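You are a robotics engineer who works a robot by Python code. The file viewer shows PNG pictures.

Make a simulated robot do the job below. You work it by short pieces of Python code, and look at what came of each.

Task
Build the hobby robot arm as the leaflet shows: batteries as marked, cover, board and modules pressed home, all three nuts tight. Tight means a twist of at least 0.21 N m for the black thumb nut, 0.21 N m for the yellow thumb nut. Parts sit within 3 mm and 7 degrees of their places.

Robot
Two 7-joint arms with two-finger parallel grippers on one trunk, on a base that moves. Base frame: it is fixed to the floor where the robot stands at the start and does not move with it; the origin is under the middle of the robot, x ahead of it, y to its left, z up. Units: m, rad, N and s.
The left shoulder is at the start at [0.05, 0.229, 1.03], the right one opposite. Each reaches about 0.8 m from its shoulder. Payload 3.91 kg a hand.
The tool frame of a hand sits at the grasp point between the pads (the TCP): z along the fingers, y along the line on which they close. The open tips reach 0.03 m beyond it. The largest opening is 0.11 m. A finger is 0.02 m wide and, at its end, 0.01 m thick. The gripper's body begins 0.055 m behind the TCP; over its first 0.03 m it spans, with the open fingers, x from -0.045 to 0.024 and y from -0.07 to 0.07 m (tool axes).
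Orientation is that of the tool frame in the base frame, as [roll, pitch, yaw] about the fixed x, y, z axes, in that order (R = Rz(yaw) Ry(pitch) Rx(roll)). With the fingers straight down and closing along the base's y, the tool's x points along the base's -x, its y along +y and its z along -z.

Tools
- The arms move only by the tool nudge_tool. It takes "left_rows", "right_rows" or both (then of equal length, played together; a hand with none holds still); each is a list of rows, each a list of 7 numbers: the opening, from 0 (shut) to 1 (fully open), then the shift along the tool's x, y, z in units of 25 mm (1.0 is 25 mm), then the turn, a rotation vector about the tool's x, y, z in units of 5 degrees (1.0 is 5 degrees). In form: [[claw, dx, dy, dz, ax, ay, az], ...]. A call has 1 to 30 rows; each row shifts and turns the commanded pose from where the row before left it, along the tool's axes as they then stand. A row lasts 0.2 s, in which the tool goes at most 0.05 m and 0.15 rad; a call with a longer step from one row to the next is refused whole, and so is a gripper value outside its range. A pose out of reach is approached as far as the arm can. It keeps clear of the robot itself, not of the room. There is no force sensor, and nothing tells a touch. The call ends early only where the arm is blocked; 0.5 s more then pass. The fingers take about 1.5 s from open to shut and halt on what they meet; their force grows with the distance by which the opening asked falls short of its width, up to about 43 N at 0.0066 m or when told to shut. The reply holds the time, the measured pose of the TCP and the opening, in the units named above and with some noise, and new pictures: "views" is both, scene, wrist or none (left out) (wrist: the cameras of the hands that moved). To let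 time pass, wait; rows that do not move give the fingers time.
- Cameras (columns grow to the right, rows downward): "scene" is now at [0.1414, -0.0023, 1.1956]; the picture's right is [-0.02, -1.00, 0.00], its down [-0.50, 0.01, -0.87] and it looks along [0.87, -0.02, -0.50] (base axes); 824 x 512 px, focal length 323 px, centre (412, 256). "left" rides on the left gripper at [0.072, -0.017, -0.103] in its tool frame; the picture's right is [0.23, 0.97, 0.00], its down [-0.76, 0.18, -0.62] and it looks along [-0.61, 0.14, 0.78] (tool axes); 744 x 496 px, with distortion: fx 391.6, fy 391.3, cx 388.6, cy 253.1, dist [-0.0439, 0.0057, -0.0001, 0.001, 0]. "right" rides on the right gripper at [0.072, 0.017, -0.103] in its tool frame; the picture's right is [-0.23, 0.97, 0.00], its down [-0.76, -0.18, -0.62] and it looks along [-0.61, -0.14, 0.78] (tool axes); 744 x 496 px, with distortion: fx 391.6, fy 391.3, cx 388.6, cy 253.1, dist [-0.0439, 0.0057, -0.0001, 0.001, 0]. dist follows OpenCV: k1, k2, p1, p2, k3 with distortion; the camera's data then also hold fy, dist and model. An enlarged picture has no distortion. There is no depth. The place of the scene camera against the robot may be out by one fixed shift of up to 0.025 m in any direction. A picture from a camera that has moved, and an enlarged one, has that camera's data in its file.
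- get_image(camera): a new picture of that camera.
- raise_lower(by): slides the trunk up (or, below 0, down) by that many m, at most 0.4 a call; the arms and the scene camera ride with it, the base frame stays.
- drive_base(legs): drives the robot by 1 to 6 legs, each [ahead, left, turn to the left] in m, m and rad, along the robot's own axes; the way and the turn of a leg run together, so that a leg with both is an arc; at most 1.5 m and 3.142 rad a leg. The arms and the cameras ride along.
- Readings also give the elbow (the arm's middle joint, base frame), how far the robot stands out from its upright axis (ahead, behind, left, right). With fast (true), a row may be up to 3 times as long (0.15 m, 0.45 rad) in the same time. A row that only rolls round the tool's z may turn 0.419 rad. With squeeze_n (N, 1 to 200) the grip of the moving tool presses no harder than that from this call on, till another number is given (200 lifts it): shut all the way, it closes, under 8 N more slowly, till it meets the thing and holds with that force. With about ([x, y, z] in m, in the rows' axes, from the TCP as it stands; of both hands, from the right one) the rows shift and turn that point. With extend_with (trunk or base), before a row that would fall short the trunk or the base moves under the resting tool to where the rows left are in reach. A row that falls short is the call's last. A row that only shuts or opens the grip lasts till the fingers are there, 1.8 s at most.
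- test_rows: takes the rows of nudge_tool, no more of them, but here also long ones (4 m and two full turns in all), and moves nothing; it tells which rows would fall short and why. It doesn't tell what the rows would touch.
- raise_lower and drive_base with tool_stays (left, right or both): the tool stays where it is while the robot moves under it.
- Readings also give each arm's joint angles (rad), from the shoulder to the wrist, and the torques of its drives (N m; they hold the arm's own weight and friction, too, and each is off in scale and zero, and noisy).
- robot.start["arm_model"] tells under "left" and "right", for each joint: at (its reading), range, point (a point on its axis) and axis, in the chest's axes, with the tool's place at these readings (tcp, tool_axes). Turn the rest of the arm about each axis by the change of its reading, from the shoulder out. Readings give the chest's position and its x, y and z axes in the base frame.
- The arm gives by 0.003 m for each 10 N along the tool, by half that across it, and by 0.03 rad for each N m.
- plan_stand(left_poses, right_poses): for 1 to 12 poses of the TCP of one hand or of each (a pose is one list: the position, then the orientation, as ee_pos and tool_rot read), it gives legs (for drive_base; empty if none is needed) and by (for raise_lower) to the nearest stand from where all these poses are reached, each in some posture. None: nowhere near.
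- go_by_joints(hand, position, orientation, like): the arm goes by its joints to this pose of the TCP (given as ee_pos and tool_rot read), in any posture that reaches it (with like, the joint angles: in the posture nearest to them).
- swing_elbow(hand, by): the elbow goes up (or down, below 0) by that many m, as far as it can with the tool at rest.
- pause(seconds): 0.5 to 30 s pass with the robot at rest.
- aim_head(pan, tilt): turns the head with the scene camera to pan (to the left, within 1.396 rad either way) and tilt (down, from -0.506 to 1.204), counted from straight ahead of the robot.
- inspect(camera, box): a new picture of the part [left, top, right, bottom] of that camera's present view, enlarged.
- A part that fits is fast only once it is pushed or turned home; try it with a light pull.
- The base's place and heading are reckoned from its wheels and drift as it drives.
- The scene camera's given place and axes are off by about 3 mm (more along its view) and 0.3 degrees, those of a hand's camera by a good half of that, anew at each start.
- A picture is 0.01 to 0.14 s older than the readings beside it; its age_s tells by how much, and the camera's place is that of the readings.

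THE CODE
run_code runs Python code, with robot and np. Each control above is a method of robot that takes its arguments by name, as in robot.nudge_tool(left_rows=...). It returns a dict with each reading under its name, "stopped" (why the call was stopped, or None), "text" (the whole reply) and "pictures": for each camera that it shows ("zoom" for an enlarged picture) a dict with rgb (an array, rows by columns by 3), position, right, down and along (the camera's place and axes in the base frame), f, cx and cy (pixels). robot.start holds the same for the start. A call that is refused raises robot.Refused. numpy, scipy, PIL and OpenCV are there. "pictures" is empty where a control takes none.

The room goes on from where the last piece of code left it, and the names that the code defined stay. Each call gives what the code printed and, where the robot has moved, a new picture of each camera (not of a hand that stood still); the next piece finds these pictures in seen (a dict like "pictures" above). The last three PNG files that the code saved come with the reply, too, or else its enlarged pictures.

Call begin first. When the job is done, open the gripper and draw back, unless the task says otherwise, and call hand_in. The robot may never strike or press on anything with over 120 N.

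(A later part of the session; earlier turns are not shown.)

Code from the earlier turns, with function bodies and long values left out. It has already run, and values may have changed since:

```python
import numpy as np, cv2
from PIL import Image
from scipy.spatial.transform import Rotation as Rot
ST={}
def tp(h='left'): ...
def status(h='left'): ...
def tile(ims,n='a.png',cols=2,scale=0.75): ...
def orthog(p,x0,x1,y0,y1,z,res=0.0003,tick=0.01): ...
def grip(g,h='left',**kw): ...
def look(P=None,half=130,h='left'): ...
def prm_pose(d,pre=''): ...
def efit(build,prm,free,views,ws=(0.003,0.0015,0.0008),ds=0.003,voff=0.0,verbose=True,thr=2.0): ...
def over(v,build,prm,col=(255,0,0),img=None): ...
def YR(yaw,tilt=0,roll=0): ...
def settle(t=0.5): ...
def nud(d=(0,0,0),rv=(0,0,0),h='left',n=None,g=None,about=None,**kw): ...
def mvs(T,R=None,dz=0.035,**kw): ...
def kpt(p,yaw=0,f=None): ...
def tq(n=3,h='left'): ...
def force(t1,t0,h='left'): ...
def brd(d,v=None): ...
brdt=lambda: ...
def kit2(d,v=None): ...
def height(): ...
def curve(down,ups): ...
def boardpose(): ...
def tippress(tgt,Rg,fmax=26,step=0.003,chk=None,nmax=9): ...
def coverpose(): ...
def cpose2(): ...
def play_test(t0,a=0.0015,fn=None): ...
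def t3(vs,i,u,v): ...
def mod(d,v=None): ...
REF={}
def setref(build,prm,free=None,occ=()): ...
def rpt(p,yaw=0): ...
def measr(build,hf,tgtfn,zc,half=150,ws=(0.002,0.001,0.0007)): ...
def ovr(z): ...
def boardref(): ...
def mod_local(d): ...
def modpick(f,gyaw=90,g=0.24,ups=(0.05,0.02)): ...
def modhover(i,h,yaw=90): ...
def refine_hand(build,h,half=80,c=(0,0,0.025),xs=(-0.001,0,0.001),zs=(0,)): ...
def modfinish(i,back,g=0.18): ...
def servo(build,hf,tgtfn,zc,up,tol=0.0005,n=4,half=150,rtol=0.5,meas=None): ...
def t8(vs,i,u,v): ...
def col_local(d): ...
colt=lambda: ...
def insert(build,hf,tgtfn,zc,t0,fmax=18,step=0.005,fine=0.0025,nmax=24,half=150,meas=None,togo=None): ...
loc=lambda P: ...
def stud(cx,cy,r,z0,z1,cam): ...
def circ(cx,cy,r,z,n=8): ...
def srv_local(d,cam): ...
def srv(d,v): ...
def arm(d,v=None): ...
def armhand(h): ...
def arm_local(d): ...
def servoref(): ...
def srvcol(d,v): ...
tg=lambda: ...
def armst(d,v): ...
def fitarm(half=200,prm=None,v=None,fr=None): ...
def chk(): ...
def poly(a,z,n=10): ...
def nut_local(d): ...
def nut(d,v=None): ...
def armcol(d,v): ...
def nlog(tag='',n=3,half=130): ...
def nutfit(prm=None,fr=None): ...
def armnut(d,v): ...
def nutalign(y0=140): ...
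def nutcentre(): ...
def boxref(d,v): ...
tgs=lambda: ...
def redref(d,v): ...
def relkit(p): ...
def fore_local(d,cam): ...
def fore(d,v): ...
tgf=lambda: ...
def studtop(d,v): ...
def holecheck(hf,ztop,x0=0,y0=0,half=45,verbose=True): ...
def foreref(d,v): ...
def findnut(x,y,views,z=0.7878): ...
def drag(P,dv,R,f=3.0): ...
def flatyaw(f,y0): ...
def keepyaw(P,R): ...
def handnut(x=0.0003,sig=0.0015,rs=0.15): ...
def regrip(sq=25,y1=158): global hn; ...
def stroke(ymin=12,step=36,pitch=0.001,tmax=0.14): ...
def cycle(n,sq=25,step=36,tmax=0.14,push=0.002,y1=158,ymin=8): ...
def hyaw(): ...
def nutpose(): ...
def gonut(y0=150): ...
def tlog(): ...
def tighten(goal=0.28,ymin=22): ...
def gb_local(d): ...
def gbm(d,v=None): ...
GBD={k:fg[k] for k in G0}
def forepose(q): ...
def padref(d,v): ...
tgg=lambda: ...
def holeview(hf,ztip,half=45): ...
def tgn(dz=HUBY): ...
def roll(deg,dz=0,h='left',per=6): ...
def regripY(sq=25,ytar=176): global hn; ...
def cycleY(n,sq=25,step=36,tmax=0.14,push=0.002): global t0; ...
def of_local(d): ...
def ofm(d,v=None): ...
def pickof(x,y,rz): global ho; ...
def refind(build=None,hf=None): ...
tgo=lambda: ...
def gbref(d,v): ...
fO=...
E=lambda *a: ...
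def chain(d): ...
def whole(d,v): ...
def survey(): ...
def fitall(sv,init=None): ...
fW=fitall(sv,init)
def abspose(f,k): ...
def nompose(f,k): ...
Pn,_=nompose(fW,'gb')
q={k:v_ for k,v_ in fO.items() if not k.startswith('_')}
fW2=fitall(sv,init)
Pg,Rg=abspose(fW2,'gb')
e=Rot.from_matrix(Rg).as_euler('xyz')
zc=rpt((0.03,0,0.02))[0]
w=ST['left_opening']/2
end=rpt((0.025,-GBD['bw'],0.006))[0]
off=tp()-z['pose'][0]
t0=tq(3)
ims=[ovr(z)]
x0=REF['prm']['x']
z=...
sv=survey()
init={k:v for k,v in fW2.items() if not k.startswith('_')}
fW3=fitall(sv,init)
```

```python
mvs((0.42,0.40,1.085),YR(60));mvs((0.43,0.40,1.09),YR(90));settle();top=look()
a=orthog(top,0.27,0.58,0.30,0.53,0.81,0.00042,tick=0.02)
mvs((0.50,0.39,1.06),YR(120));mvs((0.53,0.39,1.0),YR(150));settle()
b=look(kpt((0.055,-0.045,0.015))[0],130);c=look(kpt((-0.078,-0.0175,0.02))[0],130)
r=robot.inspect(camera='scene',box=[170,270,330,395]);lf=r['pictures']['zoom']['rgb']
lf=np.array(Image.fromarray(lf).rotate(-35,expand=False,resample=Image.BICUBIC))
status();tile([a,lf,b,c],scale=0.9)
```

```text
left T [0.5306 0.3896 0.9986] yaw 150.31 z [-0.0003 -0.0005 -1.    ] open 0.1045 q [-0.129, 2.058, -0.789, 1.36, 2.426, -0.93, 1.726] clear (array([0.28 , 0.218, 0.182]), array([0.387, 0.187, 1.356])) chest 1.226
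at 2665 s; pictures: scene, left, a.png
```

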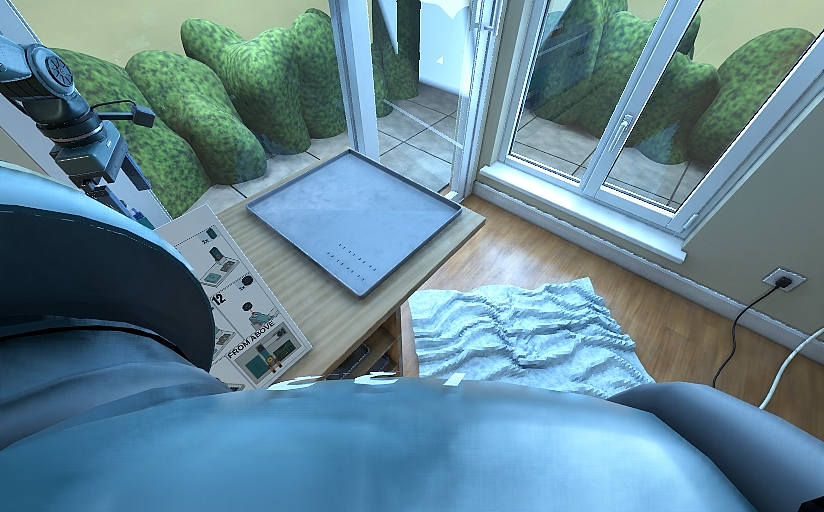

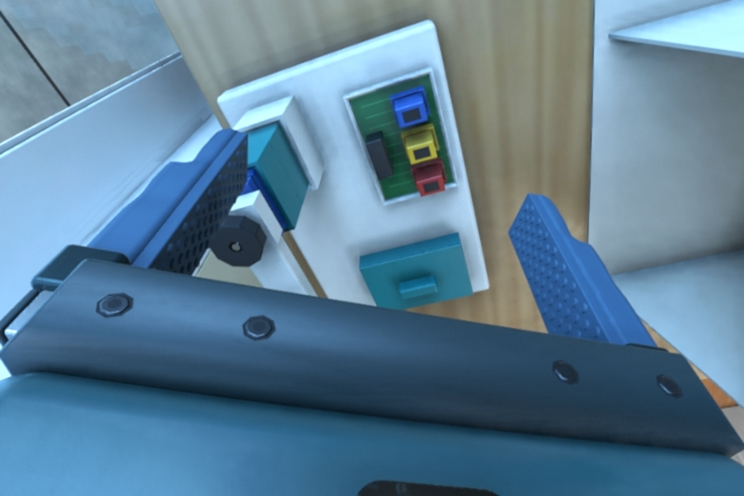

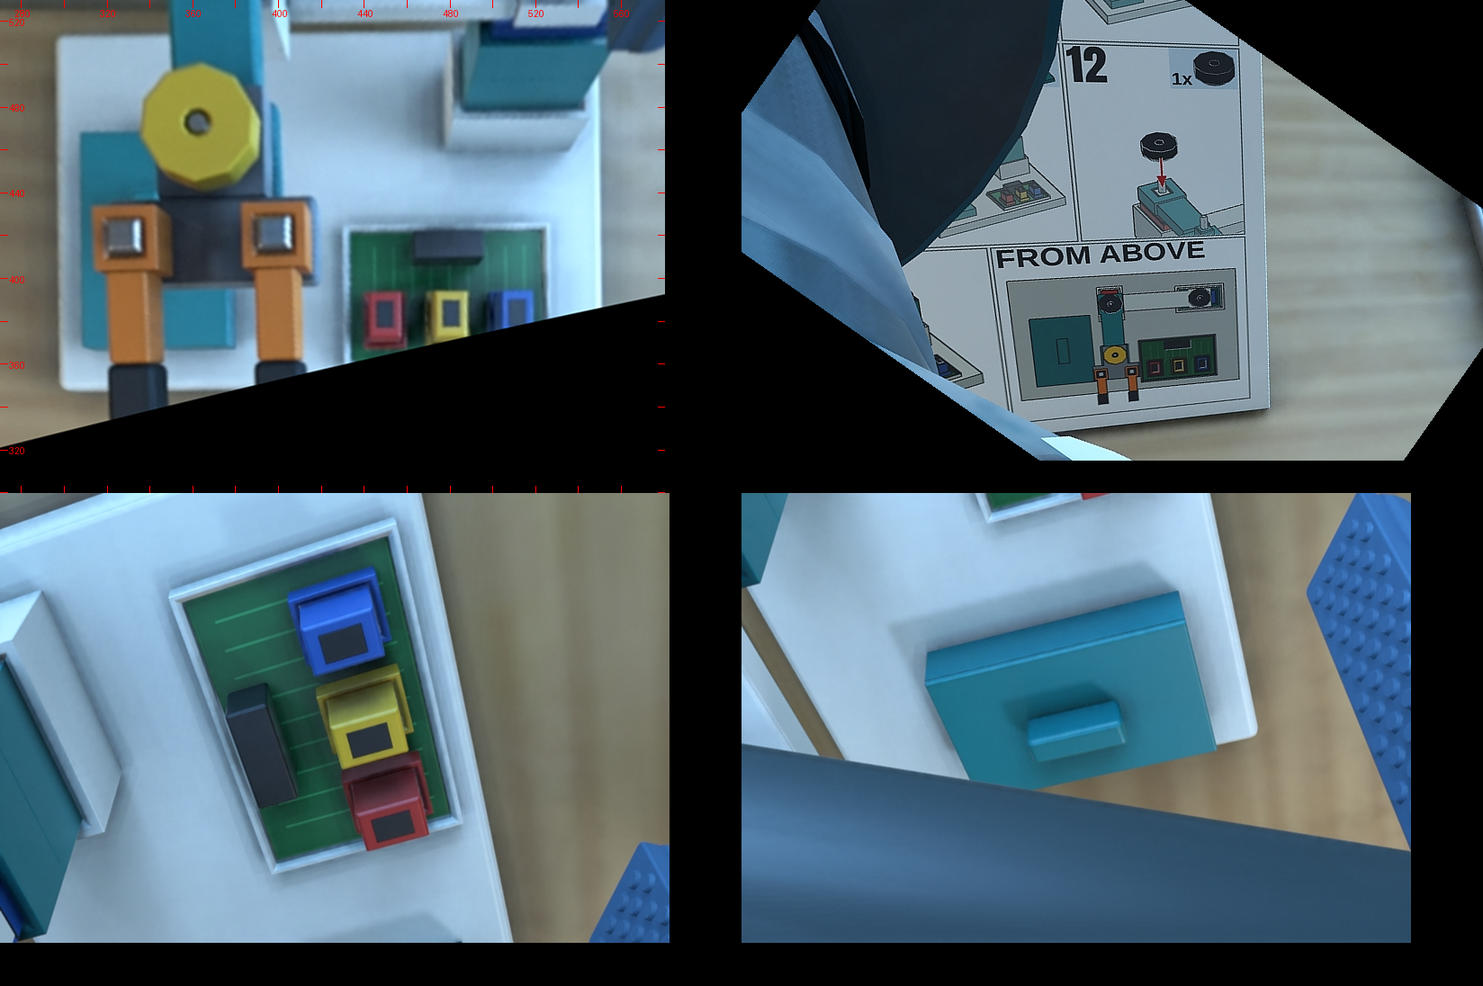

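```python
mvs((0.58,0.39,1.07),YR(150));grip(1.0);settle(8)
v=look(np.array([0.43,0.44,0.93]),260)
f=efit(whole,{k:q for k,q in fW3.items() if not k.startswith('_')},dict(x=0.002,y=0.002,z=0.002,rz=0.01),[v],ws=(0.002,0.001),ds=0.003)
mvs((0.70,0.36,1.08),YR(130));settle(1);status();print(ST['right_opening'])
tile([over(v,whole,f),v['full']],scale=1)
```

```text
fit 469/645 med 0.14 | x=423.86(0.07) y=433.28(0.04) z=803.62(0.15) rz=0.73(0.03)
left T [0.7011 0.3593 1.0826] yaw 130.09 z [-0.0002  0.0011 -1.    ] open 0.1096 q [-0.614, 2.185, -0.051, 1.115, 2.395, -1.222, 1.644] clear (array([0.285, 0.264, 0.187]), array([0.476, 0.178, 1.36 ])) chest 1.226
0.1101
at 2678 s; pictures: scene, left, a.png
```

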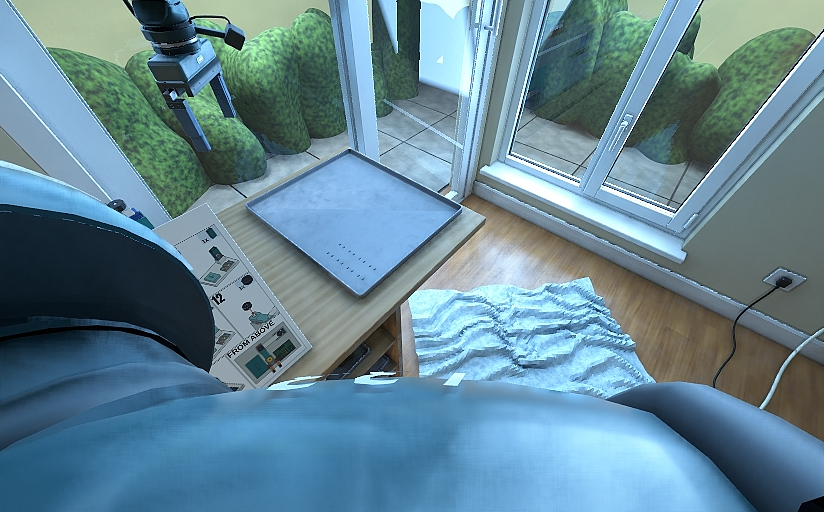

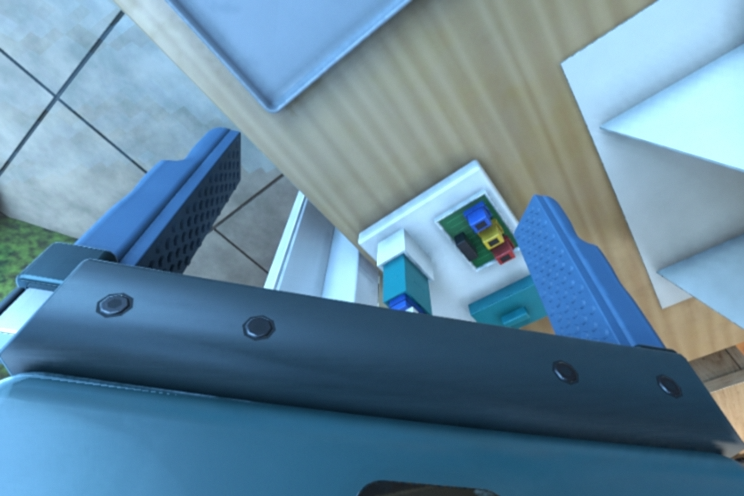

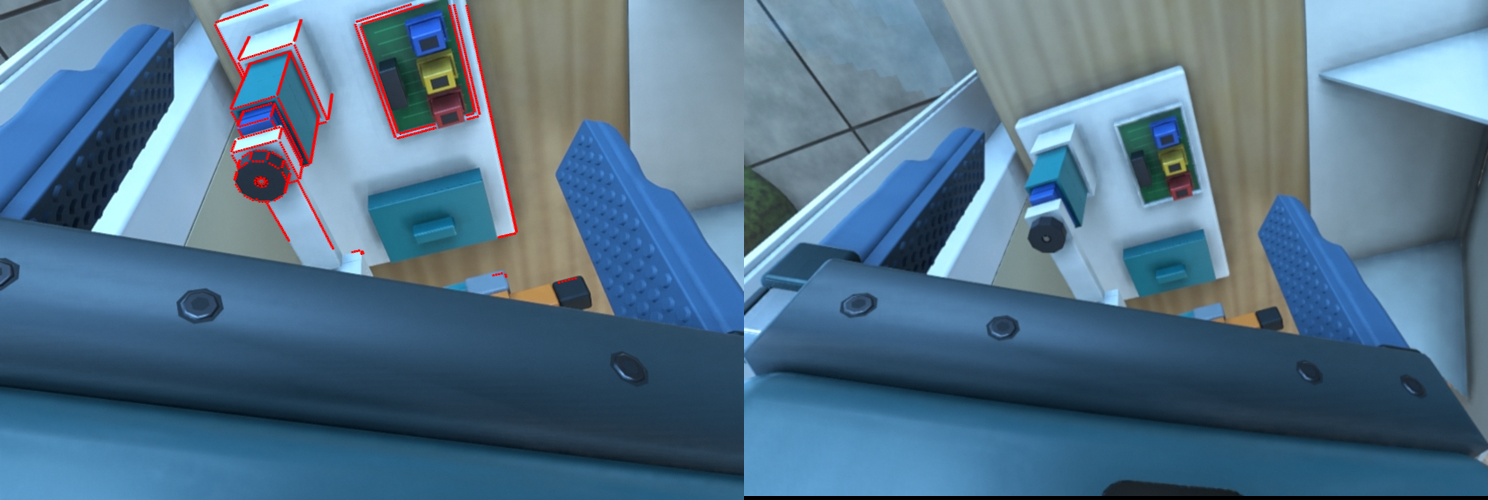

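Request:
hand_in()

```text
Handed in.
```

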